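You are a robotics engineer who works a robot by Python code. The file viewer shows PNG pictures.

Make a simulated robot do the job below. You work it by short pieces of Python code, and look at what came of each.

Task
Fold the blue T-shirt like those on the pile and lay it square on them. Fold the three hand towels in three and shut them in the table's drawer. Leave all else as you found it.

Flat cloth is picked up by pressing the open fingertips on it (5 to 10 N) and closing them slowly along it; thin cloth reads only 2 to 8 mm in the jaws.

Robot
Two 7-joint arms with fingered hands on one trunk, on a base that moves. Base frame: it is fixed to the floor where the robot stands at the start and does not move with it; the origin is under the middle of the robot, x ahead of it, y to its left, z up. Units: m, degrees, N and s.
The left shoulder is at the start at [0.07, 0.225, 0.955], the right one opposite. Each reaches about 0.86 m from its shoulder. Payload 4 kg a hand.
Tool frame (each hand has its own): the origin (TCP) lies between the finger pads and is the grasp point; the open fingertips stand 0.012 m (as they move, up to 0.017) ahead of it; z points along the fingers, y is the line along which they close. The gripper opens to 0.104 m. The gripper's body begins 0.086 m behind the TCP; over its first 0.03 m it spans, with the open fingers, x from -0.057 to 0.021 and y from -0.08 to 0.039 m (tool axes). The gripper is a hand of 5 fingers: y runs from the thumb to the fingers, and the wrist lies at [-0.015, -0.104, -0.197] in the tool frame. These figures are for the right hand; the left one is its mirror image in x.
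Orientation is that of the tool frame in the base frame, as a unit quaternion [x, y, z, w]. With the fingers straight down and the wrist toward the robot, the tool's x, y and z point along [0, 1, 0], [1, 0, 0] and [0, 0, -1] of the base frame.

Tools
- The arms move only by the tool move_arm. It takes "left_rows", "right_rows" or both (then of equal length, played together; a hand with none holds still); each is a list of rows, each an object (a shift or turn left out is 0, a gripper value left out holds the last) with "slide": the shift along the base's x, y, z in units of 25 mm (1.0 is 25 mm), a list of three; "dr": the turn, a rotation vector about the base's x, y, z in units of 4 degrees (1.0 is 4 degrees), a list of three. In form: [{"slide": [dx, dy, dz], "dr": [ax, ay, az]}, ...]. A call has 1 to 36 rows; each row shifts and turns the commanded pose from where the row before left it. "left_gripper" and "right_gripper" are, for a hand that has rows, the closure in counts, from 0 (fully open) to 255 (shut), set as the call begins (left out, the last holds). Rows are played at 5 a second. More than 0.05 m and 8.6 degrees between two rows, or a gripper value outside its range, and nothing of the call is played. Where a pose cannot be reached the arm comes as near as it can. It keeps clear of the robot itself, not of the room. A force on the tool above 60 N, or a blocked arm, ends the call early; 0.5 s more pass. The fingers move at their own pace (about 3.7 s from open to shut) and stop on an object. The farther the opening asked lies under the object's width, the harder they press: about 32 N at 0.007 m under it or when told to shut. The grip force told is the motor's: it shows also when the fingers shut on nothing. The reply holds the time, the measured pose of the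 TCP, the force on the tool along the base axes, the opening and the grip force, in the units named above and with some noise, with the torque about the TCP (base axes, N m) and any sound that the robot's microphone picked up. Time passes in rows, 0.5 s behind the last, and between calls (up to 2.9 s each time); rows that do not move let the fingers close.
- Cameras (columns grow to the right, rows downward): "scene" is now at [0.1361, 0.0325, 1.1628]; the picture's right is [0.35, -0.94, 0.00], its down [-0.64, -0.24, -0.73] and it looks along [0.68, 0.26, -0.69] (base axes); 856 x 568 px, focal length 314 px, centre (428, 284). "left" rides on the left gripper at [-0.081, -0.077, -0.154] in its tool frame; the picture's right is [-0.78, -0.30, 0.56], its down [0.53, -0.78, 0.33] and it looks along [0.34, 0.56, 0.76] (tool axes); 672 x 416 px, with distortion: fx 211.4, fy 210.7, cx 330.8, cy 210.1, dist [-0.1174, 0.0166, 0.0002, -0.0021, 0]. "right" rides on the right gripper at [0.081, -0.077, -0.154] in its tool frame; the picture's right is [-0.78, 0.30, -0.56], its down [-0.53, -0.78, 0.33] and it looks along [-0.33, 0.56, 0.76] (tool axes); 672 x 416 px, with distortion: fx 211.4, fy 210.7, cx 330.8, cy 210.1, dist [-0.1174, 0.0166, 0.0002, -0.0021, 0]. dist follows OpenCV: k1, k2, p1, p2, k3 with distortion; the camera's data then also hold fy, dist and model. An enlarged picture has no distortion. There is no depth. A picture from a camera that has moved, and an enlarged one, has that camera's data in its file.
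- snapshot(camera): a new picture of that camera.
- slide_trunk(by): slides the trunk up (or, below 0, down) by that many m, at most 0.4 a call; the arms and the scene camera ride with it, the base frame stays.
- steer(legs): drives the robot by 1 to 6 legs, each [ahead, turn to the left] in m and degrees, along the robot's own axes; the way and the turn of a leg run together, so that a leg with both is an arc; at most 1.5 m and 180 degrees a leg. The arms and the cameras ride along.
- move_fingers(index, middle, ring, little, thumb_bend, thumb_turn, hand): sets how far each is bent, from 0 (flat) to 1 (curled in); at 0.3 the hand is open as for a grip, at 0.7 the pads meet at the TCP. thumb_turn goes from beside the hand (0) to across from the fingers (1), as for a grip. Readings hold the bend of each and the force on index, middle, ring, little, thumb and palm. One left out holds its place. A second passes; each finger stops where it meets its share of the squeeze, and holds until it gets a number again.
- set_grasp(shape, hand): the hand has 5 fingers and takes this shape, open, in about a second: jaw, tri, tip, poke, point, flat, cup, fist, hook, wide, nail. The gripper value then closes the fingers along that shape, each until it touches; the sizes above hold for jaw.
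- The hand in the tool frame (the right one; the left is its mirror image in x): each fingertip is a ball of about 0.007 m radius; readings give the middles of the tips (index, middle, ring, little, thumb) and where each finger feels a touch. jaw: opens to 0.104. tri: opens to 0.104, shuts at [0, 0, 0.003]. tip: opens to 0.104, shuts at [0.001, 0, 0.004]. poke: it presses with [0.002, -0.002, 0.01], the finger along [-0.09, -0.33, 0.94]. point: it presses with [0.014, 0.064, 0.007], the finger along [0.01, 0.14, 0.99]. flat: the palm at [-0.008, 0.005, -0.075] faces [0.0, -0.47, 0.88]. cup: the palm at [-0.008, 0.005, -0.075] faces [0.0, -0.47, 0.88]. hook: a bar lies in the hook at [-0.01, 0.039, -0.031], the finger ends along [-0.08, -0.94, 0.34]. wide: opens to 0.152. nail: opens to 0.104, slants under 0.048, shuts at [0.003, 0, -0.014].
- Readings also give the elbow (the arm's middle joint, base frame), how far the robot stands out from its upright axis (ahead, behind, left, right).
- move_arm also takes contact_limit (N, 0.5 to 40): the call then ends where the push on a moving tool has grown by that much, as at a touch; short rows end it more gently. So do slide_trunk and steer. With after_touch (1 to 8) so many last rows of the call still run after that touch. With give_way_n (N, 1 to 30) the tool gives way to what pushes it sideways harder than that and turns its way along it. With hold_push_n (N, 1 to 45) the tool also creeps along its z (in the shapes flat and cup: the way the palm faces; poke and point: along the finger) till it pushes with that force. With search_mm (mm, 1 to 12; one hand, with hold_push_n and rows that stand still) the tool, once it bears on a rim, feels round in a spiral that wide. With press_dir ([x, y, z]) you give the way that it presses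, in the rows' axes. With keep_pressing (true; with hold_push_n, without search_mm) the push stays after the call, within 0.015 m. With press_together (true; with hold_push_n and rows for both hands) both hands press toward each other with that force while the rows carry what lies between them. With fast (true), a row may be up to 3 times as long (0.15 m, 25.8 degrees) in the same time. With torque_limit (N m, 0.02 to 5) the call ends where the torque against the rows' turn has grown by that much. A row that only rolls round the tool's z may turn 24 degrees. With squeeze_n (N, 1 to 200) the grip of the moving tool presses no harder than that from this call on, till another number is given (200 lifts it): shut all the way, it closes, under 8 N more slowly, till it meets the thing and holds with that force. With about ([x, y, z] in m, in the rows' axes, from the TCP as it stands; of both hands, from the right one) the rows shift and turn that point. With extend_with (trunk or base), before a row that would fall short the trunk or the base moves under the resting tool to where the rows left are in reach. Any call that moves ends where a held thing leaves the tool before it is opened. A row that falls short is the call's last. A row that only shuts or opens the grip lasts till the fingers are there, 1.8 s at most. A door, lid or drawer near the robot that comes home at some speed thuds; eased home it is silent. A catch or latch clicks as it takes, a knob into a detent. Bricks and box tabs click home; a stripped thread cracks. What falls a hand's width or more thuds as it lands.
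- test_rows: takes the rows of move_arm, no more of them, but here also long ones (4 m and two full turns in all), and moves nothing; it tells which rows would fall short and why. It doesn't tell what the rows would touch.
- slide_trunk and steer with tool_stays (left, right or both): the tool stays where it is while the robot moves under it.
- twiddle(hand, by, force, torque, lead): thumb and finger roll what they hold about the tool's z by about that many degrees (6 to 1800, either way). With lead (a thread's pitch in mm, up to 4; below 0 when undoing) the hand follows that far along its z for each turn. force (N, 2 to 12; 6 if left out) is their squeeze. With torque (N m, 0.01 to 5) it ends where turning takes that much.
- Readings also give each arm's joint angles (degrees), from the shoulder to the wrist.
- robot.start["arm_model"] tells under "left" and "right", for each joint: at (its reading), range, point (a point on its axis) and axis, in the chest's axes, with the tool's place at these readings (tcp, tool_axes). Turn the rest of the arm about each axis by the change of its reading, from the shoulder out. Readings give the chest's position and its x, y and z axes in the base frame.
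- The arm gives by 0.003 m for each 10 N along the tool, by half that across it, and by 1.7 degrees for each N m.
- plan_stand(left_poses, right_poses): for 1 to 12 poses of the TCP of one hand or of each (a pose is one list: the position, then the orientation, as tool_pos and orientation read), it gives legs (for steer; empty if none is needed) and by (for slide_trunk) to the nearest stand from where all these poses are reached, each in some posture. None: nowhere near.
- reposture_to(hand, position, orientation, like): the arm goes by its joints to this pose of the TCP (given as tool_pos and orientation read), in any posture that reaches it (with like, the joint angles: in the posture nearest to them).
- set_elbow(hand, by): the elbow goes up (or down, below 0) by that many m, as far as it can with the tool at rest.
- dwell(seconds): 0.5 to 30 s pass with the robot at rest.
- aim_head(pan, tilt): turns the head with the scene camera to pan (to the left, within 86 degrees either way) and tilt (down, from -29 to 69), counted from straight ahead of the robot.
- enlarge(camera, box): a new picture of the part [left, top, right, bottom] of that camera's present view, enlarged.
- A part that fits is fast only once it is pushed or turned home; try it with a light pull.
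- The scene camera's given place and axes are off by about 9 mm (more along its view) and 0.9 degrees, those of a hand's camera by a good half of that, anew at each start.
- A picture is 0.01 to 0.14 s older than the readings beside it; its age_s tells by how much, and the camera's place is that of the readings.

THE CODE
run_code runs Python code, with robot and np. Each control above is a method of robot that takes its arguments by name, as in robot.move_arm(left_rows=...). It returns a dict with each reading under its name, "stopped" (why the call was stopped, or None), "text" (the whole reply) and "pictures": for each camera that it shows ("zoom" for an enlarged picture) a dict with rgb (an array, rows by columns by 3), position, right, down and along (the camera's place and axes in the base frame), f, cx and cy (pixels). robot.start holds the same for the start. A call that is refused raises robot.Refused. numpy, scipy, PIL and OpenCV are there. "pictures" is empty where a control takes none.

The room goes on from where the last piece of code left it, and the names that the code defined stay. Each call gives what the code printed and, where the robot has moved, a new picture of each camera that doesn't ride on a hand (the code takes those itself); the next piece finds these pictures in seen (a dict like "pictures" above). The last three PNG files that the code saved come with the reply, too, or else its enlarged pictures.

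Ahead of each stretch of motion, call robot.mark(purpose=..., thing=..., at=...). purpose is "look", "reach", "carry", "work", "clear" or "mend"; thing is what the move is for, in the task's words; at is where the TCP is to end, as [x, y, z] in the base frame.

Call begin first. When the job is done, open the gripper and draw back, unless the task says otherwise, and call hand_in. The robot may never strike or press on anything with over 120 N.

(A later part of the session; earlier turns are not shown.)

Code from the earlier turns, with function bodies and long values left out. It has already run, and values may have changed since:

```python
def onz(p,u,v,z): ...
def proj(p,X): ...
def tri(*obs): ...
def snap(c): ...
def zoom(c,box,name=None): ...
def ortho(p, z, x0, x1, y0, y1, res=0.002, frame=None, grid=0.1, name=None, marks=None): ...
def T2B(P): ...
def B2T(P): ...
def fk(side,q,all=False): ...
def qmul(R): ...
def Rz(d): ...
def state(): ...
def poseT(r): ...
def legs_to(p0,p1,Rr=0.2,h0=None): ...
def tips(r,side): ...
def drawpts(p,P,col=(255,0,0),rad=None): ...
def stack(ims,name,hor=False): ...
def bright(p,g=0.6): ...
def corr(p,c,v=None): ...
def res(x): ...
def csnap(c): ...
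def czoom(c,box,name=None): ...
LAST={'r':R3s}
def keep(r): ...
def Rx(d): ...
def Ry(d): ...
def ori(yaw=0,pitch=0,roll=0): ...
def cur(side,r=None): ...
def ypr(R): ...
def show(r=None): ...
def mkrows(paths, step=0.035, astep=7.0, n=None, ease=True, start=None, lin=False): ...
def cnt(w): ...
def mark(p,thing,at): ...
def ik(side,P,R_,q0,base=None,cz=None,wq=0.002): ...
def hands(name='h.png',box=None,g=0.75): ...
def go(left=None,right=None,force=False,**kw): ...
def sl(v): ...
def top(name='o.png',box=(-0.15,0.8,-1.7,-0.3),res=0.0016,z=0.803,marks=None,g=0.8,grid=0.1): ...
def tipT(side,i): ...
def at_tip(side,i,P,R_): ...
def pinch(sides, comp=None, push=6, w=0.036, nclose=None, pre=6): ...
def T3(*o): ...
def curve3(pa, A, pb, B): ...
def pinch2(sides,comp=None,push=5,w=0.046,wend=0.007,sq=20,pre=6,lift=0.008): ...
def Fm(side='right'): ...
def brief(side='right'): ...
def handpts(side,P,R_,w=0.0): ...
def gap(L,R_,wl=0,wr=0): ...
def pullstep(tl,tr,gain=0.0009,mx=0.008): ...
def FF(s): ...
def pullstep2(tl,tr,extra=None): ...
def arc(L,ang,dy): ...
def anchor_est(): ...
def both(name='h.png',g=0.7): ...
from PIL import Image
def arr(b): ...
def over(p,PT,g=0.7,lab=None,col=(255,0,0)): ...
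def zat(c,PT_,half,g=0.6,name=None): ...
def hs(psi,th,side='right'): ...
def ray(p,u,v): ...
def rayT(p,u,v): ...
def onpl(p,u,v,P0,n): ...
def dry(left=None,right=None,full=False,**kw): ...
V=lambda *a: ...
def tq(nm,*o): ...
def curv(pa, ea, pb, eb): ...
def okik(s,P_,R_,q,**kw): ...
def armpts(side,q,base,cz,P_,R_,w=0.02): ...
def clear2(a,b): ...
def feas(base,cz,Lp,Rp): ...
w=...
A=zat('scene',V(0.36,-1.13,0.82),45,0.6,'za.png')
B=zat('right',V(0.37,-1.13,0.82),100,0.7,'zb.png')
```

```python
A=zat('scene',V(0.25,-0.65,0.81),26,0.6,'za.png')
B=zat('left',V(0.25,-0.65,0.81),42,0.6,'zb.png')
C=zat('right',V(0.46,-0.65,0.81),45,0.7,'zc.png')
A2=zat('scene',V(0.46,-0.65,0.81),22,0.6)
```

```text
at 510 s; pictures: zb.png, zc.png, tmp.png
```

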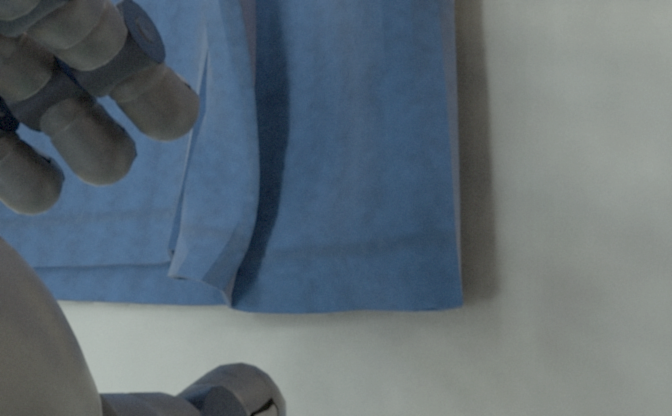

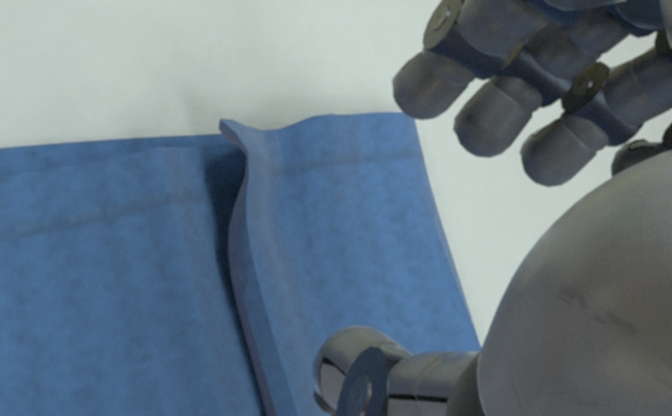

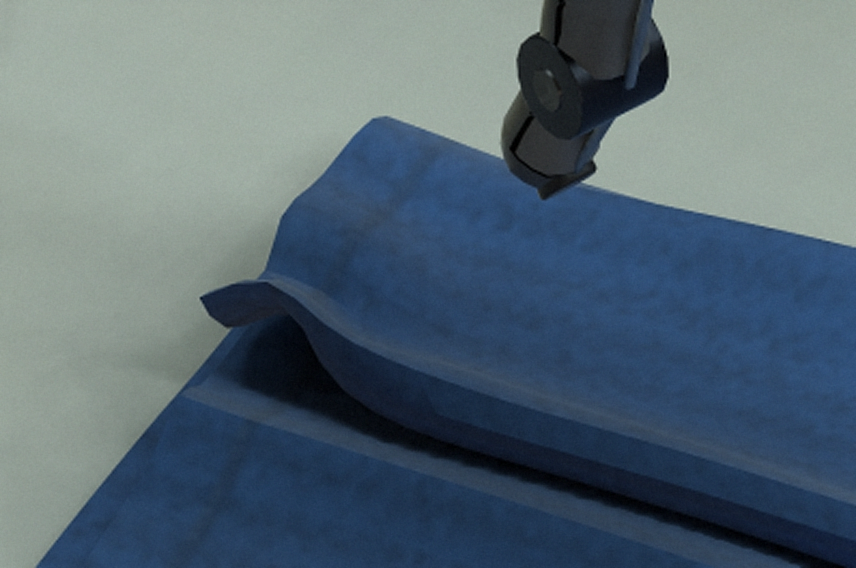

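```python
tq('far corner',(A2,382,117),(C,408,113)); tq('far flap mid',(A2,290,207),(C,320,115)); tq('far seam corner',(A2,201,298),(C,221,122))
Image.fromarray(arr(bright(A,0.6))).save('za.png')
uv=np.ravel(proj(A,T2B(V(0.212,-0.627,0.81)))); print(uv); tq('near corner',(A,*uv),(B,462,303))
qL=LAST['r']['left_joint angles']; qR=LAST['r']['right_joint angles']
for yaw in (-65,-75,-85): print('L',yaw,okik('left',V(0.235,-0.645,0.815),ori(yaw,-8),qL))
for yaw in (60,70,80,90): print('R',yaw,okik('right',V(0.475,-0.645,0.815),ori(yaw,5),qR))
```

```text
far corner [ 0.485 -0.626  0.823] [0.0001 0.0001] d=1.142
far flap mid [ 0.447 -0.626  0.827] [0.0004 0.0004] d=1.130
far seam corner [ 0.412 -0.627  0.831] [0.0011 0.0011] d=1.120
[223.73347885 372.18773455]
near corner [ 0.212 -0.627  0.811] [0. 0.] d=1.047
L -65 (np.True_, [52, 22, -48, 75, 88, -78, -60], 0.0)
L -75 (np.True_, [55, 19, -48, 67, 91, -85, -71], 0.0)
L -85 (np.True_, [58, 15, -49, 59, 92, -92, -81], 0.0)
R 60 (False, [77, -7, -26, 7, 37, -54, -25], 0.9)
R 70 (False, [77, -5, -34, 7, 51, -55, -38], 4.8)
R 80 (False, [78, -4, -45, 7, 67, -56, -49], 9.4)
R 90 (False, [78, -3, -50, 7, 76, -59, -60], 14.6)
at 510 s; pictures: za.png
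```

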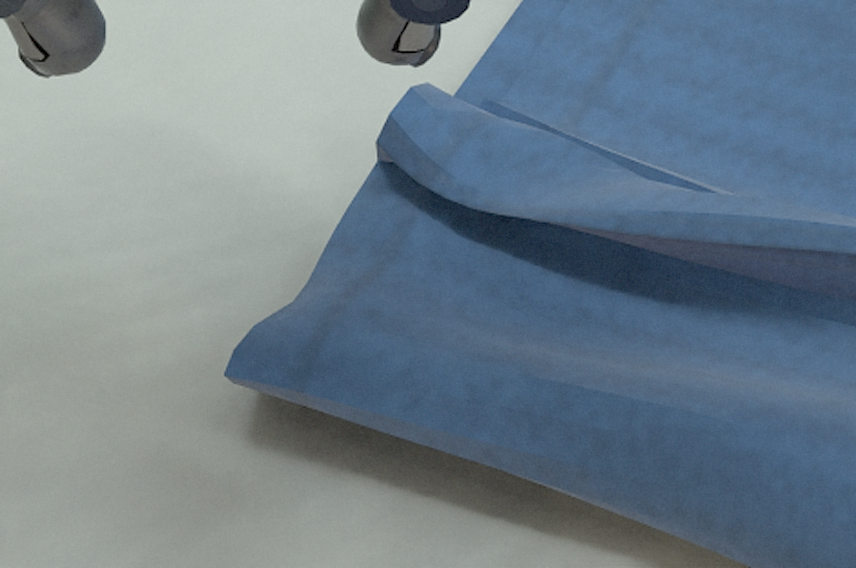

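```python
for hd in (30,35):
  for cz in (1.126,1.09):
    for yaw,pit in [(52,4),(60,4),(45,4)]:
        print(hd,cz,yaw,pit,okik('right',V(0.4745,-0.643,0.813),ori(yaw,pit),qR,base=(-0.227,-0.961,hd),cz=cz))
wl=[(V(0.233,-0.643,0.84),ori(-68,-4.5))]; wr=[(V(0.4745,-0.643,0.84),ori(52,4))]
print(dry(left=wl,right=wr))
```

```text
30 1.126 52 4 (np.True_, [71, -4, -29, 22, 31, -57, -9], 0.0)
30 1.126 60 4 (np.False_, [77, -7, -26, 7, 38, -53, -25], 0.2)
30 1.126 45 4 (np.True_, [69, -4, -31, 26, 26, -59, 2], 0.0)
30 1.09 52 4 (np.True_, [71, -3, -29, 28, 31, -63, -7], 0.0)
30 1.09 60 4 (np.True_, [74, -4, -27, 21, 35, -62, -20], 0.0)
30 1.09 45 4 (np.True_, [70, -3, -31, 31, 26, -64, 3], 0.0)
35 1.126 52 4 (np.True_, [63, 5, -28, 39, 30, -65, -4], 0.0)
35 1.126 60 4 (np.True_, [65, 5, -27, 35, 35, -64, -15], 0.0)
35 1.126 45 4 (np.True_, [62, 5, -29, 41, 25, -66, 6], 0.0)
35 1.09 52 4 (np.True_, [65, 6, -28, 43, 30, -70, -3], 0.0)
35 1.09 60 4 (np.True_, [66, 6, -27, 39, 35, -69, -14], 0.0)
35 1.09 45 4 (np.True_, [64, 6, -29, 45, 26, -70, 6], 0.0)
(5, 'every row is in reach')
at 510 s; pictures: scene
```

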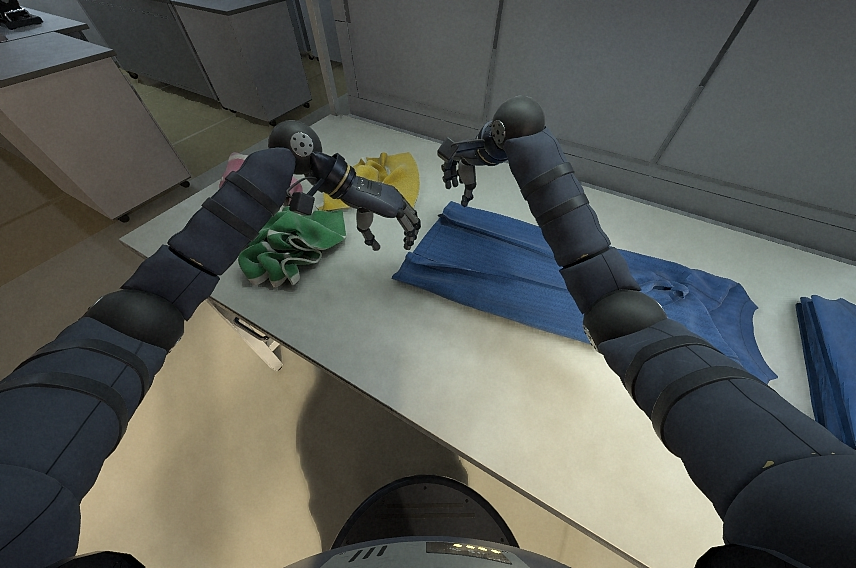

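```python
RL=ori(-68,-4.5); RR=ori(52,4)
mark('reach','blue T-shirt',(0.354,-0.643,0.818))
r=go(left=[(V(0.233,-0.643,0.86),RL),(V(0.233,-0.643,0.818),RL)],right=[(V(0.4745,-0.643,0.86),RR),(V(0.4745,-0.643,0.818),RR)],lg=cnt(0.05),rg=cnt(0.05),step=0.02,quiet=True)
dL=V(np.cos(np.radians(-68)),np.sin(np.radians(-68)),0); dR=-V(np.cos(np.radians(52)),np.sin(np.radians(52)),0)
r=pinch2(['left','right'],comp={'left':dL*0.018,'right':dR*0.018},push=6,w=0.05,wend=0.008)
hands('h.png',box=[215,160,445,320])
```

```text
pressed [('left', array([0.8141, 0.8134, 0.8098]), 7.2), ('right', array([0.8085, 0.8086, 0.8135]), 5.4)] None
gathered [('left', 0.0067, 1.0, array([ 0.2394, -0.6604,  0.8153]), array([ 0.0071,  0.0077, -0.0118])), ('right', 0.007, 1.3, array([ 0.4631, -0.6569,  0.8126]), array([ 0.0098,  0.0086, -0.0096]))]
t 518.4 stopped: None | base [-0.227 -0.961 30.   ] chest z 1.1266
  left [ 0.2393 -0.6602  0.8202] ypr [-68.   -4.4  -0.1] F [ 0.5 -0.6 -0.4] w 0.0017 g 20.2 ff [0.0, 0.0, 0.0, 0.1, 0.0, 0.0] q [54.7, 19.2, -49.8, 74.0, 85.3, -80.7, -58.9] elb [-0.1  -0.52  0.95]
  right [ 0.4634 -0.658   0.8157] ypr [52.   3.9  0.2] F [0.1 1.4 0.1] w 0.0017 g 20.4 ff [0.0, 0.0, 0.0, 0.1, 0.1, 0.0] q [65.2, 2.9, -38.4, 38.5, 36.8, -63.1, -1.8] elb [ 0.21 -0.97  1.  ]
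   ["left joints allow a turn about the tool's z of: [110.0, -140.0]", "right joints allow a turn about the tool's z of: [60.0, -20.0]"]
[('left', [[-0.0039, 0.0077, 0.004], [0.0106, 0.0071, 0.0036], [0.0011, -0.008, 0.0025]]), ('right', [[0.0043, 0.0084, 0.0047], [-0.0121, 0.0081, 0.0041], [-0.0016, -0.0079, 0.0022]])]
at 518 s; pictures: scene, h.png
```

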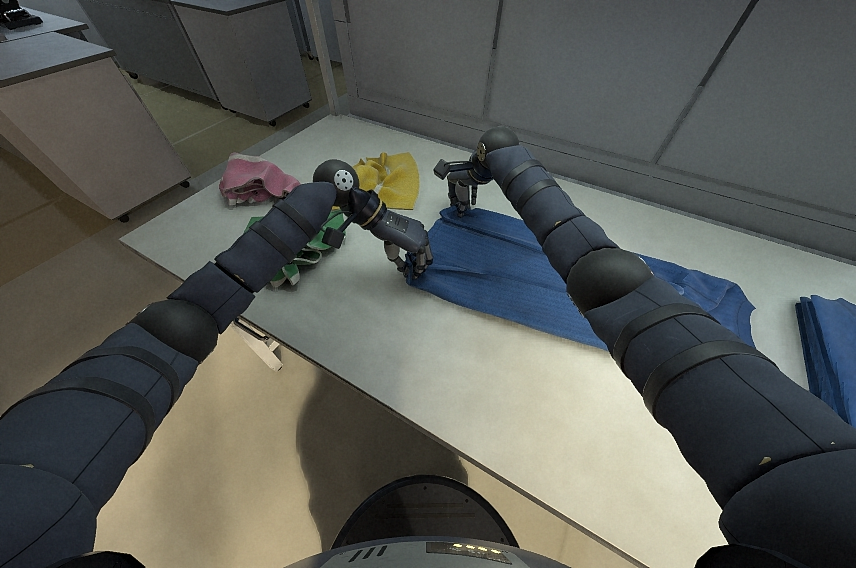

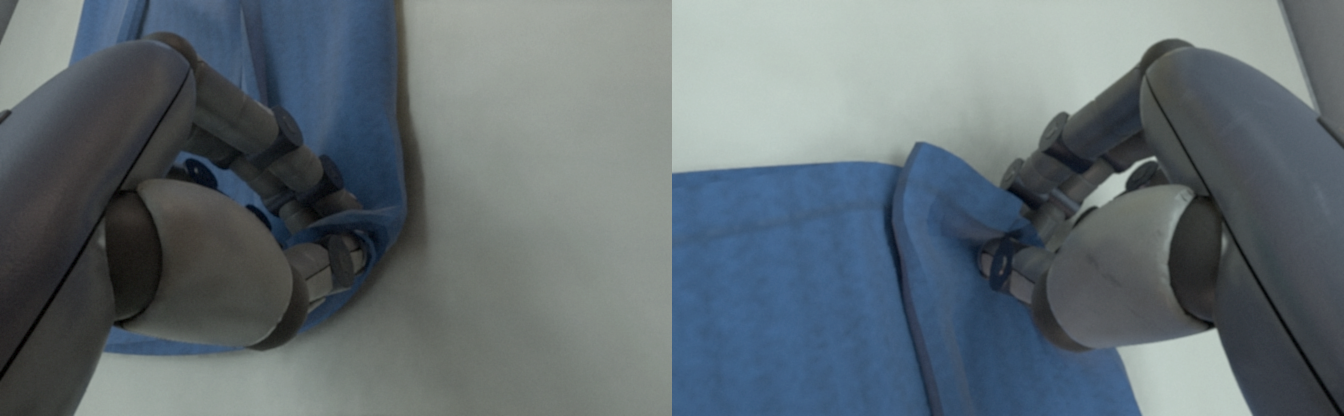

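```python
for hd in (-5,0,5,10):
    base=(-0.227,-0.961,hd)
    print(hd,'mid',np.round(feas(base,1.127,(V(0.277,-0.945,1.055),ori(-68,-15)),(V(0.499,-0.934,1.055),ori(52,-15))),2).tolist(),
      'end',np.round(feas(base,1.127,(V(0.315,-1.228,0.84),ori(-70,-10)),(V(0.535,-1.21,0.84),ori(52,-22))),2).tolist())
mark('work','blue T-shirt',(0.425,-1.22,0.84))
r=go(left=[(V(0.246,-0.715,0.885),ori(-68,-7))],right=[(V(0.470,-0.710,0.885),ori(52,-2))],n=7,still=1)
hands('h.png',box=[150,110,520,410])
A=zat('scene',V(0.35,-0.74,0.85),75,0.6,'za.png')
```

```text
-5 mid [31.0, 14.96, 0.04] end [13.95, -5.92, 0.02]
0 mid [33.13, 23.15, 0.04] end [6.69, 11.44, 0.02]
5 mid [33.08, 30.86, 0.04] end [1.0, 28.36, 0.02]
10 mid [33.1, 37.35, 0.04] end [-8.66, 37.73, 0.02]
t 520.3 stopped: None | base [-0.227 -0.961 30.   ] chest z 1.1265
  left [ 0.2468 -0.7146  0.885 ] ypr [-68.1  -7.   -0. ] F [ 0.3 -0.  -1.8] w 0.0017 g 20.6 ff [0.1, 0.0, 0.0, 0.0, 0.0, 0.1] q [58.2, 15.7, -48.9, 80.3, 85.5, -82.1, -48.1] elb [-0.07 -0.53  0.97]
  right [ 0.4703 -0.7111  0.8848] ypr [51.8 -1.7  0.1] F [ 1.1  1.5 -0.4] w 0.0 g 20.4 ff [0.0, 0.0, 0.1, 0.0, 0.0, 0.1] q [60.2, 14.5, -34.6, 63.6, 38.3, -72.5, 2.3] elb [ 0.23 -1.04  0.98]
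   ["left joints allow a turn about the tool's z of: [120.0, -210.0]", "right joints allow a turn about the tool's z of: [90.0, -50.0]"]
at 521 s; pictures: scene, h.png, za.png
```

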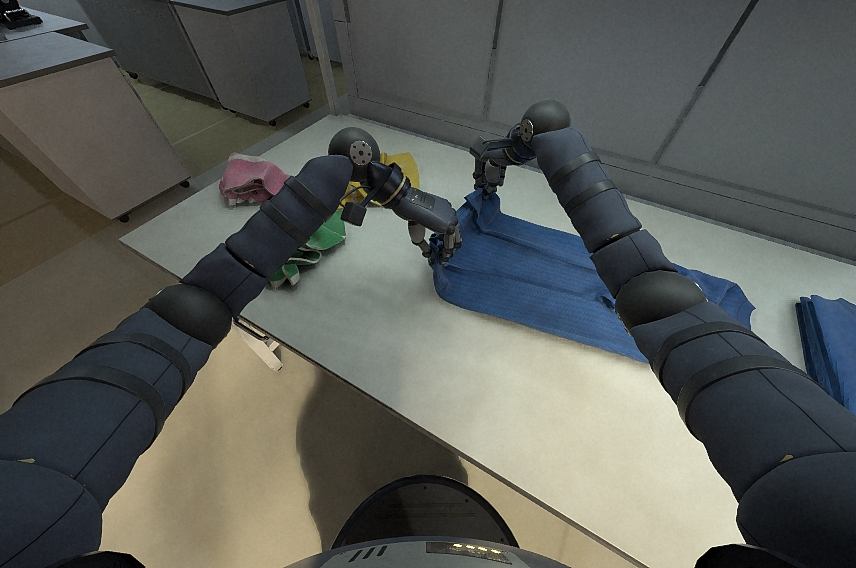

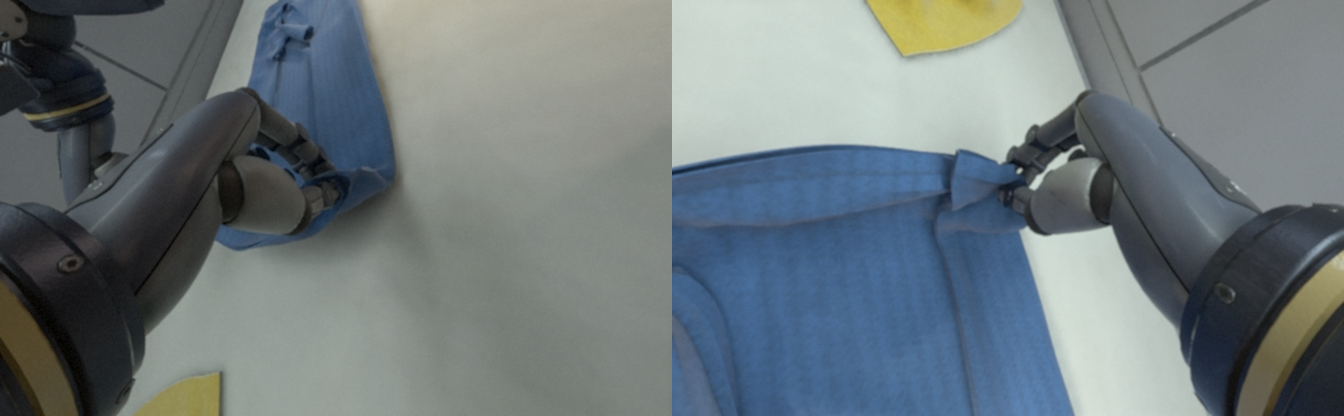

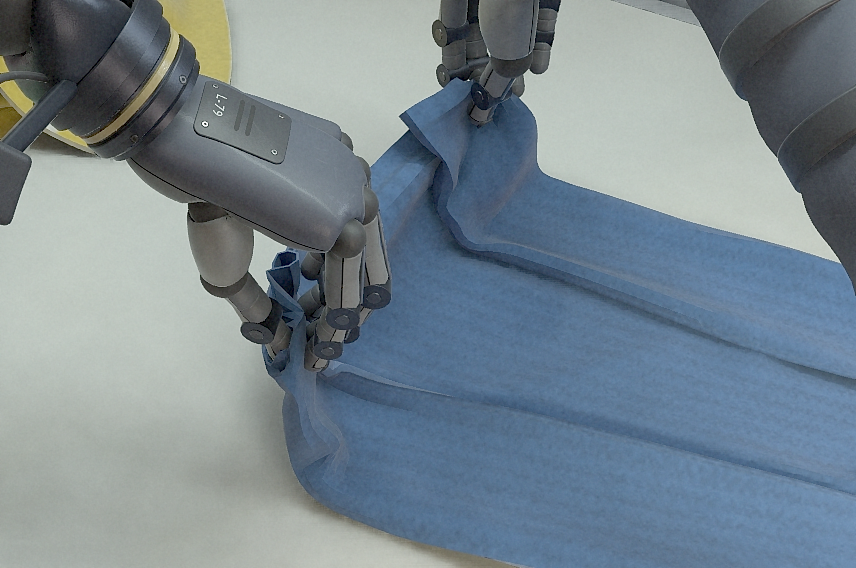

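```python
r=go(left=[(V(0.262,-0.835,0.99),ori(-68,-12)),(V(0.278,-0.95,1.055),ori(-68,-15))],right=[(V(0.485,-0.827,0.99),ori(52,-10)),(V(0.503,-0.94,1.055),ori(50,-17))],step=0.025,quiet=True)
keep(robot.steer(legs=[[0,-30]],tool_stays='both')); show()
both()
```

```text
t 529.3 stopped: None | base [-0.228 -0.962  0.   ] chest z 1.1262
  left [ 0.2781 -0.9495  1.0544] ypr [-67.7 -15.   -0. ] F [ 0.2 -2.5  2.5] w 0.0017 g 19.7 ff [0.1, 0.0, 0.1, 0.0, 0.0, 0.0] q [76.5, 35.7, -55.7, 108.2, 86.5, -66.2, 0.8] elb [ 0.11 -0.56  1.07]
  right [ 0.5025 -0.939   1.0548] ypr [ 49.8 -17.   -0.3] F [ 2.5 -2.9 -0.5] w 0.0 g 19.9 ff [0.0, 0.0, 0.0, 0.0, 0.0, 0.0] q [76.0, 2.4, -31.9, 54.8, 55.6, -70.6, -19.0] elb [ 0.17 -1.19  1.06]
at 530 s; pictures: scene, h.png
```

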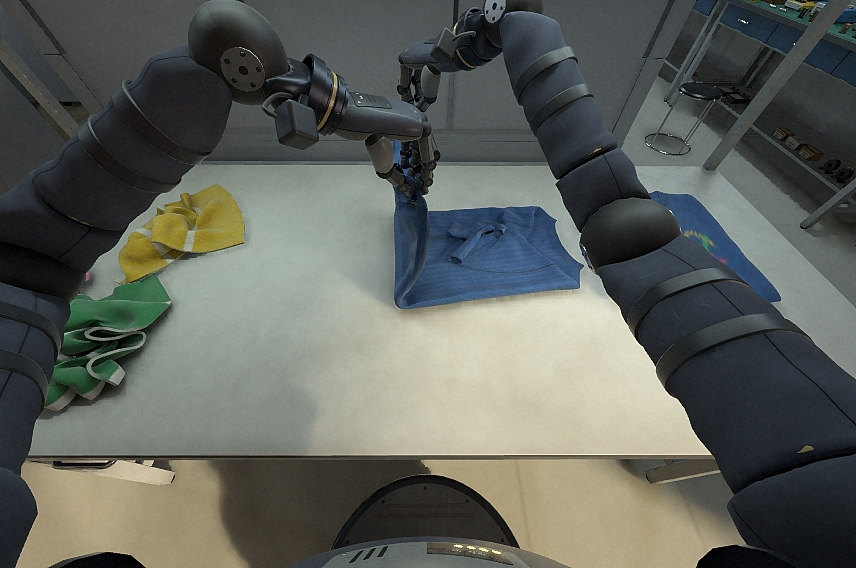

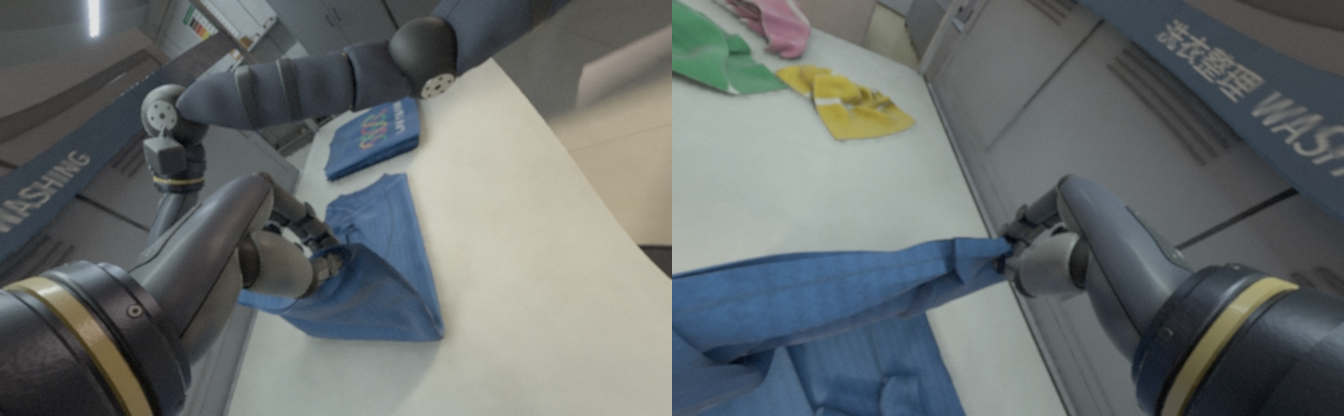

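```python
top('o.png',box=(0.15,0.65,-1.4,-0.8),res=0.0007,z=0.81,grid=0.05)
wl=[(V(0.293,-1.07,0.975),ori(-68,-14)),(V(0.308,-1.18,0.875),ori(-68,-12))]
wr=[(V(0.517,-1.057,0.975),ori(48,-20)),(V(0.530,-1.165,0.875),ori(45,-24))]
print(dry(left=wl,right=wr,step=0.022))
print(dry(left=wl+[(V(0.314,-1.23,0.838),ori(-68,-12))],right=wr+[(V(0.535,-1.21,0.838),ori(45,-26))],step=0.022))
```

```text
(15, 'every row is in reach')
(18, 'every row is in reach')
at 530 s; pictures: scene, o.png
```

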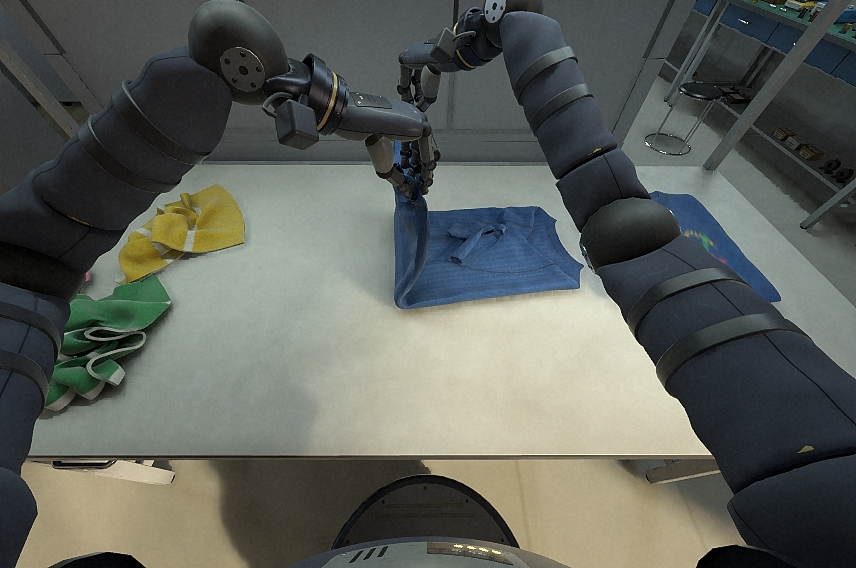

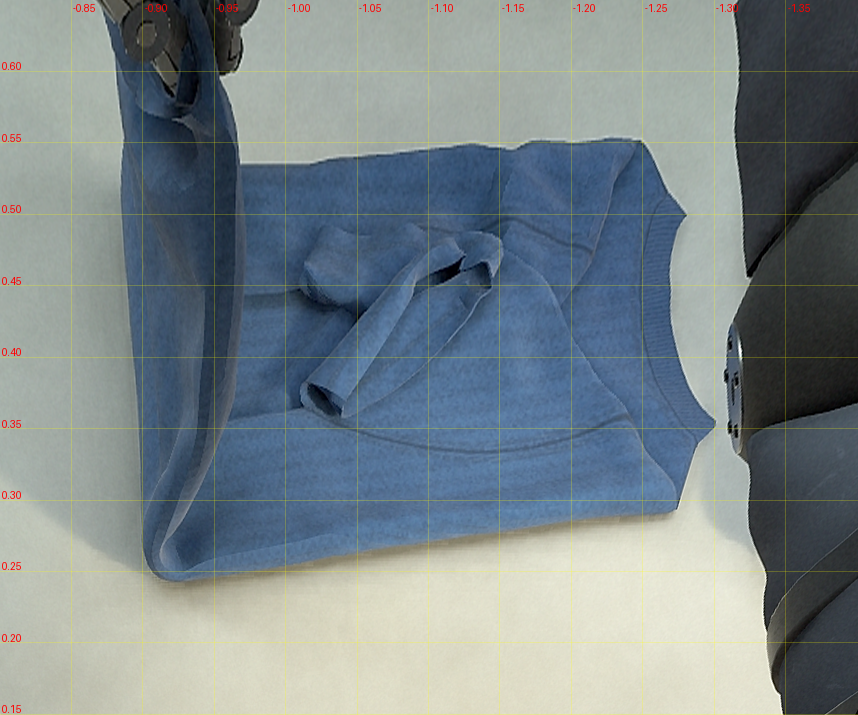

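```python
r=go(left=wl+[(V(0.312,-1.21,0.85),ori(-68,-12))],right=wr+[(V(0.533,-1.192,0.85),ori(45,-25))],step=0.022,still=2)
top('o.png',box=(0.15,0.65,-1.4,-0.8),res=0.0007,z=0.815,grid=0.05)
both()
```

```text
t 533.5 stopped: None | base [-0.228 -0.962  0.   ] chest z 1.1267
  left [ 0.3119 -1.2096  0.8497] ypr [-67.8 -11.9   0. ] F [0.8 0.6 1.9] w 0.0014 g 20.4 ff [0.0, 0.1, 0.0, 0.1, 0.1, 0.0] q [71.2, -5.2, -82.6, 67.2, 65.8, -42.0, 4.6] elb [ 0.15 -0.78  1.02]
  right [ 0.5325 -1.1917  0.8502] ypr [ 45.2 -24.7   0.1] F [ 3.6  0.3 -1.7] w 0.0 g 20.1 ff [0.1, 0.1, 0.1, 0.0, 0.0, 0.0] q [55.3, 20.4, -15.3, 43.6, 75.5, -59.7, -61.4] elb [ 0.11 -1.3   0.96]
   ["left joints allow a turn about the tool's z of: [40.0, -70.0]", "right joints allow a turn about the tool's z of: [50.0, -10.0]"]
at 534 s; pictures: scene, o.png, h.png
```

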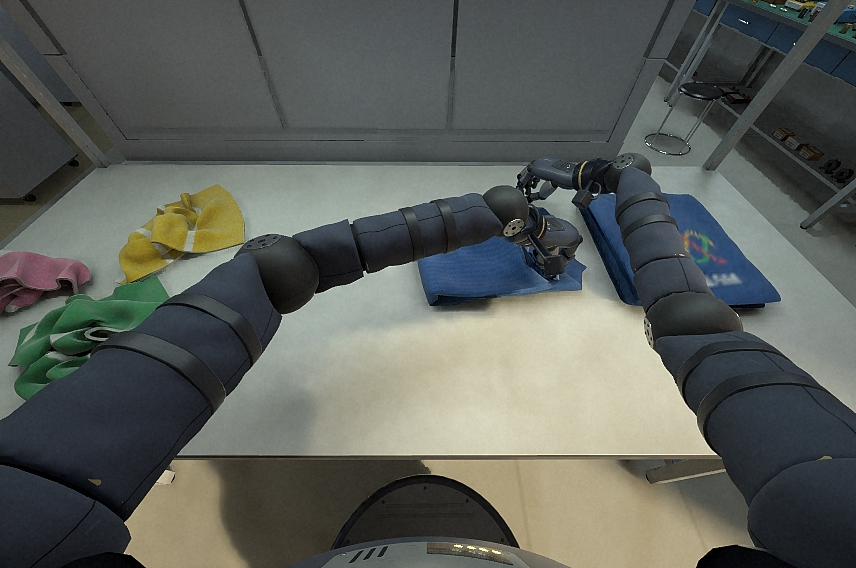

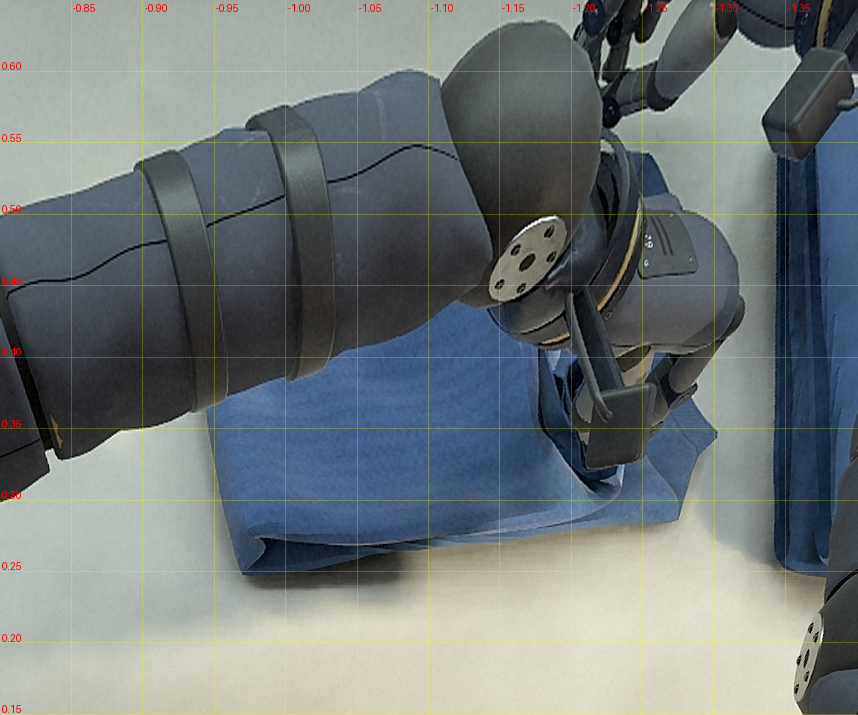

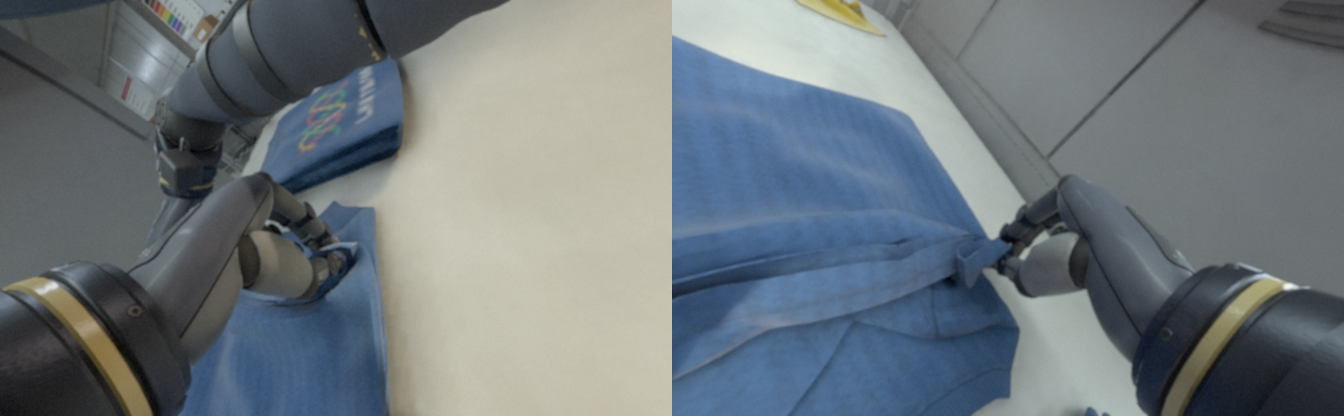

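```python
mark('clear','blue T-shirt',(0.42,-1.25,0.92))
wl=[(V(0.316,-1.222,0.842),ori(-68,-11))]; wr=[(V(0.527,-1.203,0.84),ori(45,-25))]
r=go(left=wl,right=wr,lg=cnt(0.028),rg=cnt(0.028),n=5,ease=False,quiet=True)
wl=[(V(0.32,-1.255,0.848),ori(-68,-12)),(V(0.30,-1.26,0.90),ori(-62,-15)),(V(0.16,-1.0,0.96),ori(-20,-15))]
wr=[(V(0.522,-1.245,0.848),ori(45,-25)),(V(0.51,-1.26,0.90),ori(45,-22)),(V(0.36,-1.33,0.99),ori(35,-15))]
print(dry(left=wl,right=wr))
r=go(left=wl,right=wr,still=1)
top('o.png',box=(0.15,0.65,-1.4,-0.8),res=0.0007,z=0.82,grid=0.05)
both()
```

```text
(14, 'every row is in reach')
t 537.2 stopped: stopped in row 4 (right hand): the held thing left the tool; the commanded pose is now the measured one | base [-0.228 -0.962  0.   ] chest z 1.1253
  left [ 0.3078 -1.2593  0.883 ] ypr [-63.7 -14.2   0.1] F [ 3.1 -0.6  0.8] w 0.0297 g 0.1 ff [0.0, 0.1, 0.1, 0.0, 0.0, 0.1] q [77.0, -12.3, -86.4, 62.6, 62.4, -39.9, 17.0] elb [ 0.15 -0.82  1.06]
  right [ 0.5136 -1.256   0.8834] ypr [ 45.2 -23.3  -0.1] F [ 3.3 -1.7 -2.5] w 0.0274 g 0.0 ff [0.1, 0.1, 0.0, 0.0, 0.0, 0.1] q [56.1, 27.0, -13.4, 47.0, 76.7, -67.0, -59.9] elb [ 0.1  -1.33  0.98]
   ["left joints allow a turn about the tool's z of: [30.0, -40.0]", "right joints allow a turn about the tool's z of: [60.0, -20.0]", 'stopped in row 4 (right hand): the held thing left the tool; the commanded pose is now the measured one']
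at 537 s; pictures: scene, o.png, h.png
```

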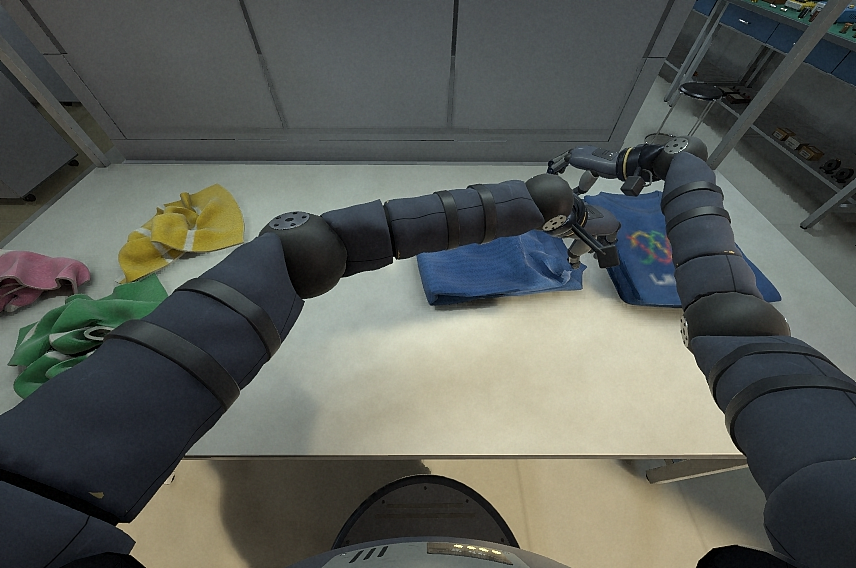

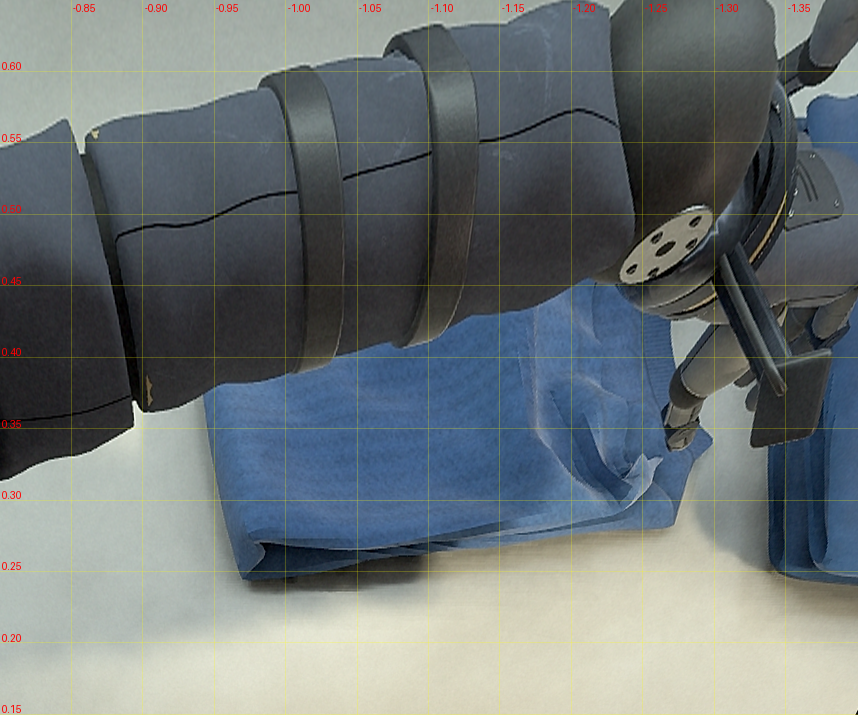

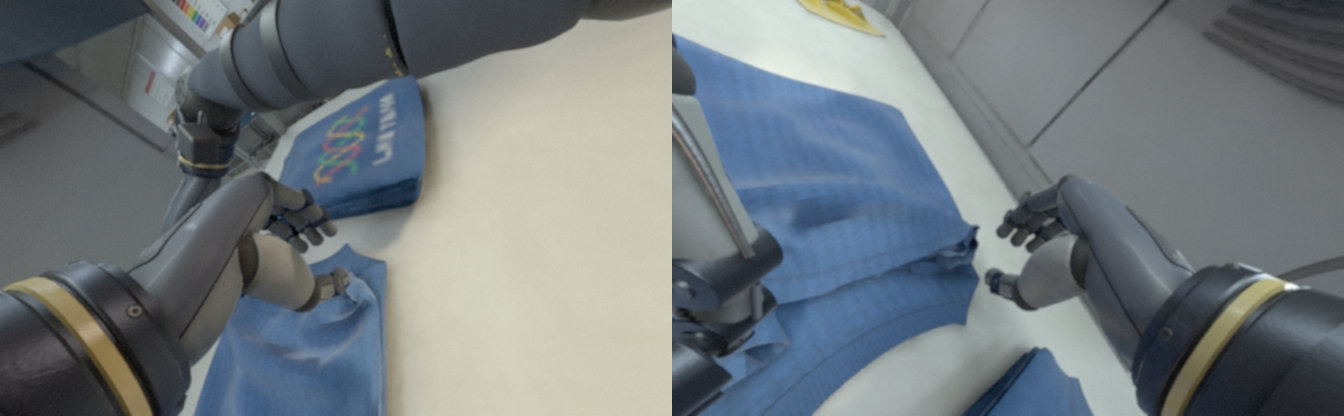

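```python
mark('clear','blue T-shirt',(0.27,-1.05,1.0))
wl=[(V(0.27,-1.2,0.94),ori(-55,-15)),(V(0.20,-0.76,0.98),ori(0,-18))]
wr=[(V(0.48,-1.28,0.94),ori(43,-20)),(V(0.33,-1.33,0.99),ori(30,-15))]
r=go(left=wl,right=wr,lg=cnt(0.06),rg=cnt(0.06),still=1)
top('o.png',box=(0.15,0.65,-1.4,-0.8),res=0.0007,z=0.82,grid=0.05)
A=zat('scene',V(0.40,-1.11,0.82),75,0.6,'za.png')
```

```text
Traceback (most recent call last):
  File "code183", line 5, in <module>
    r=go(left=wl,right=wr,lg=cnt(0.06),rg=cnt(0.06),still=1)
  File "code15", line 10, in go
    raise RuntimeError('NOT MOVED: '+t)
RuntimeError: NOT MOVED: left hand would fall short: row 14, 15, 16, 17 (row 14: joint 4 at its end (1 is at the shoulder); short by 0.035 m and 4.0 degrees; the last pose is in reach with the trunk moved by -0.15 m; with extend_with the robot looks for a place from which the rows are in reach)
left fingertips at the last pose, as now bent (base frame): [[0.984, -0.264, 0.983], [0.978, -0.248, 0.984], [0.972, -0.232, 0.986], [0.966, -0.218, 0.999], [0.943, -0.272, 0.971]]
right fingertips at the last pose, as now bent (base frame): [[1.282, -0.74, 0.992], [1.295, -0.751, 0.992], [1.307, -0.762, 0.996], [1.318, -0.772, 1.008], [1.259, -0.776, 0.981]]
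at 537 s; pictures: scene
```

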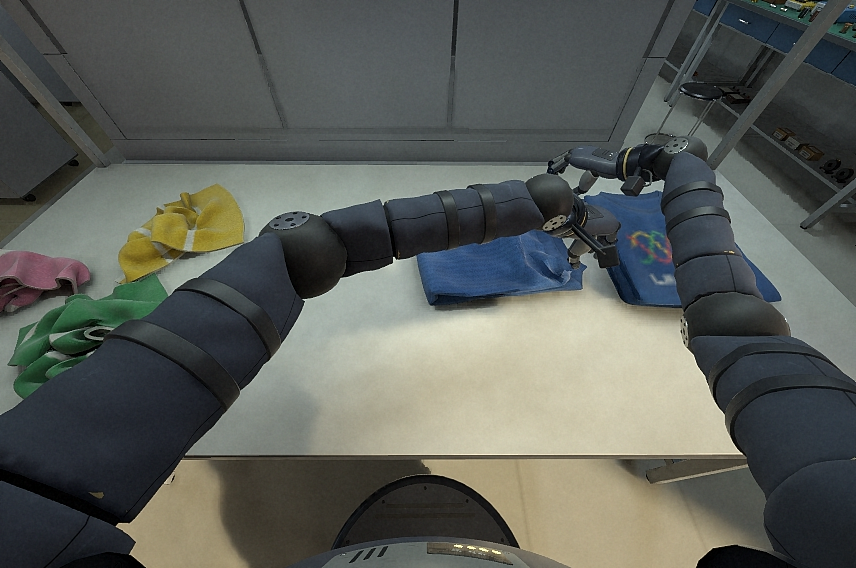

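```python
wl=[(V(0.29,-1.2,0.94),ori(-55,-15)),(V(0.32,-0.76,0.96),ori(0,-15))]
r=go(left=wl,right=wr,lg=cnt(0.06),rg=cnt(0.06),still=1)
top('o.png',box=(0.15,0.65,-1.4,-0.8),res=0.0007,z=0.82,grid=0.05)
A=zat('scene',V(0.40,-1.11,0.82),75,0.6,'za.png')
```

```text
t 540.9 stopped: None | base [-0.228 -0.962  0.   ] chest z 1.1256
  left [ 0.3193 -0.7591  0.9607] ypr [  0.  -14.6  -0.2] F [ 1.7 -2.4  2.4] w 0.0591 g 0.1 ff [0.1, 0.1, 0.0, 0.0, 0.1, 0.1] q [80.0, 58.0, -78.5, 126.2, 39.2, -75.9, 71.4] elb [ 0.03 -0.47  1.1 ]
  right [ 0.3296 -1.3299  0.9903] ypr [ 30.2 -15.   -0.1] F [ 4.1  1.  -0.9] w 0.0594 g 0.0 ff [0.0, 0.0, 0.1, 0.0, 0.0, 0.0] q [30.4, 53.4, 2.1, 102.4, 75.0, -78.9, -14.8] elb [-0.04 -1.45  0.97]
   ["left joints allow a turn about the tool's z of: [230.0, -100.0]", "right joints allow a turn about the tool's z of: [170.0, -160.0]"]
at 541 s; pictures: scene, o.png, za.png
```

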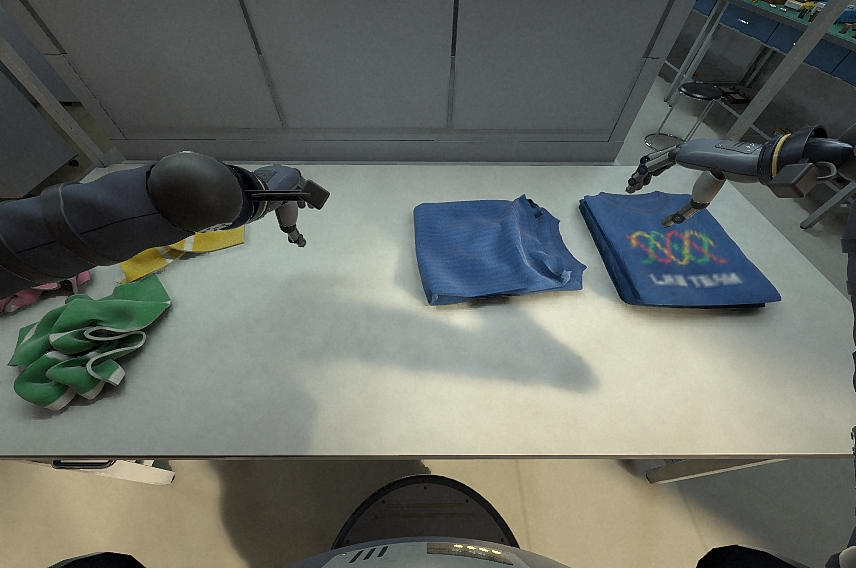

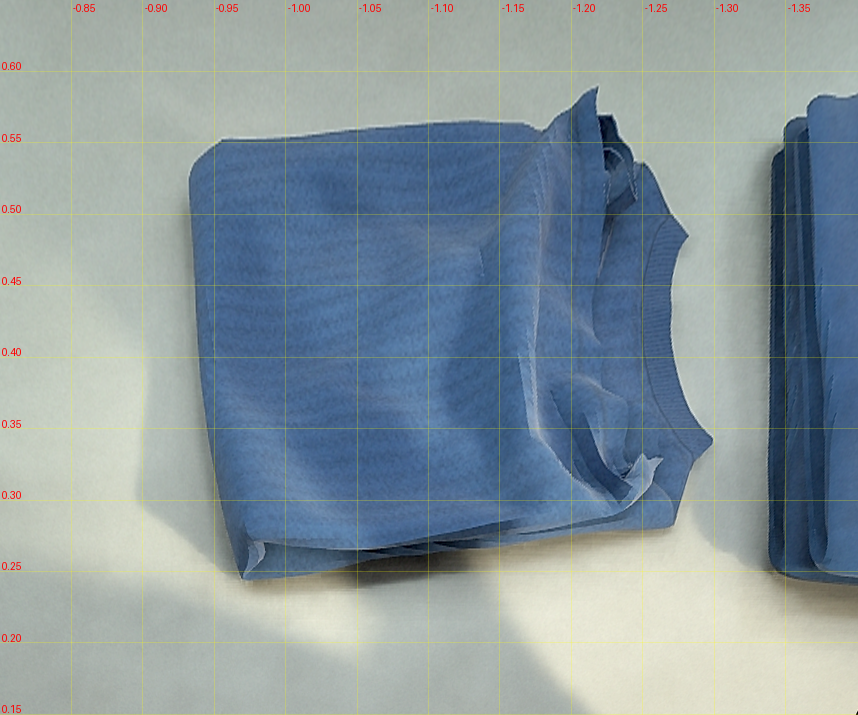

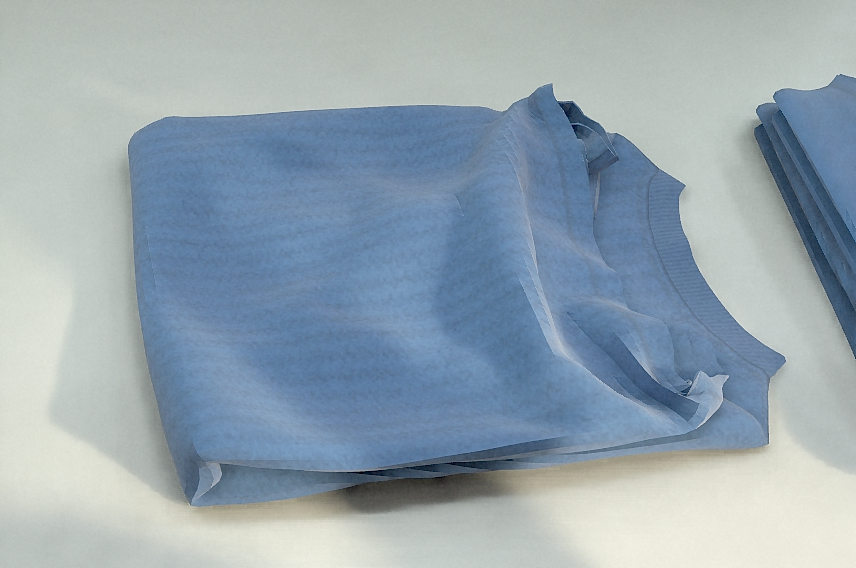

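```python
B=zat('left',V(0.39,-0.97,0.82),110,0.6,'zb.png')
for X,Y in [(-0.21,-1.18),(-0.21,-1.24),(-0.21,-1.30)]:
  for hd in (35,45,55):
    base=(X,Y,hd); cz=1.12
    s=feas(base,cz,(V(0.285,-0.975,0.818),ori(68,8)),(V(0.495,-0.955,0.818),ori(80,8)))
    print(base,'pickup',np.round(s,2).tolist())
  for hd in (-5,-15):
    base=(X,Y,hd); cz=1.15
    s=feas(base,cz,(V(0.62,-1.39,1.14),ori(-25,-50)),(V(0.62,-1.60,1.14),ori(-12,-50)))
    e=feas(base,cz,(V(0.27,-1.39,0.86),ori(-28,-25)),(V(0.27,-1.60,0.86),ori(-16,-25)))
    print(base,'land',np.round(s,2).tolist(),'end',np.round(e,2).tolist())
```

```text
(-0.21, -1.18, 35) pickup [2.24, 37.68, 0.0]
(-0.21, -1.18, 45) pickup [1.0, 35.39, 0.02]
(-0.21, -1.18, 55) pickup [-23.82, 36.49, 0.02]
(-0.21, -1.18, -5) land [3.57, 43.85, 0.04] end [17.96, 20.03, 0.04]
(-0.21, -1.18, -15) land [21.59, 26.36, 0.04] end [26.04, 26.38, 0.04]
(-0.21, -1.24, 35) pickup [4.37, 16.47, 0.0]
(-0.21, -1.24, 45) pickup [1.0, 38.34, 0.02]
(-0.21, -1.24, 55) pickup [-13.14, 36.88, 0.02]
(-0.21, -1.24, -5) land [14.89, 39.0, 0.04] end [26.33, 15.23, 0.04]
(-0.21, -1.24, -15) land [29.94, 25.19, 0.04] end [25.05, 22.03, 0.04]
(-0.21, -1.3, 35) pickup [7.61, -11.84, 0.01]
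(-0.21, -1.3, 45) pickup [5.26, 20.12, 0.01]
(-0.21, -1.3, 55) pickup [-5.59, 39.42, 0.02]
(-0.21, -1.3, -5) land [23.67, 34.22, 0.04] end [24.18, 12.64, 0.04]
(-0.21, -1.3, -15) land [38.0, 20.97, 0.04] end [16.76, 19.8, 0.04]
at 541 s; pictures: zb.png
```

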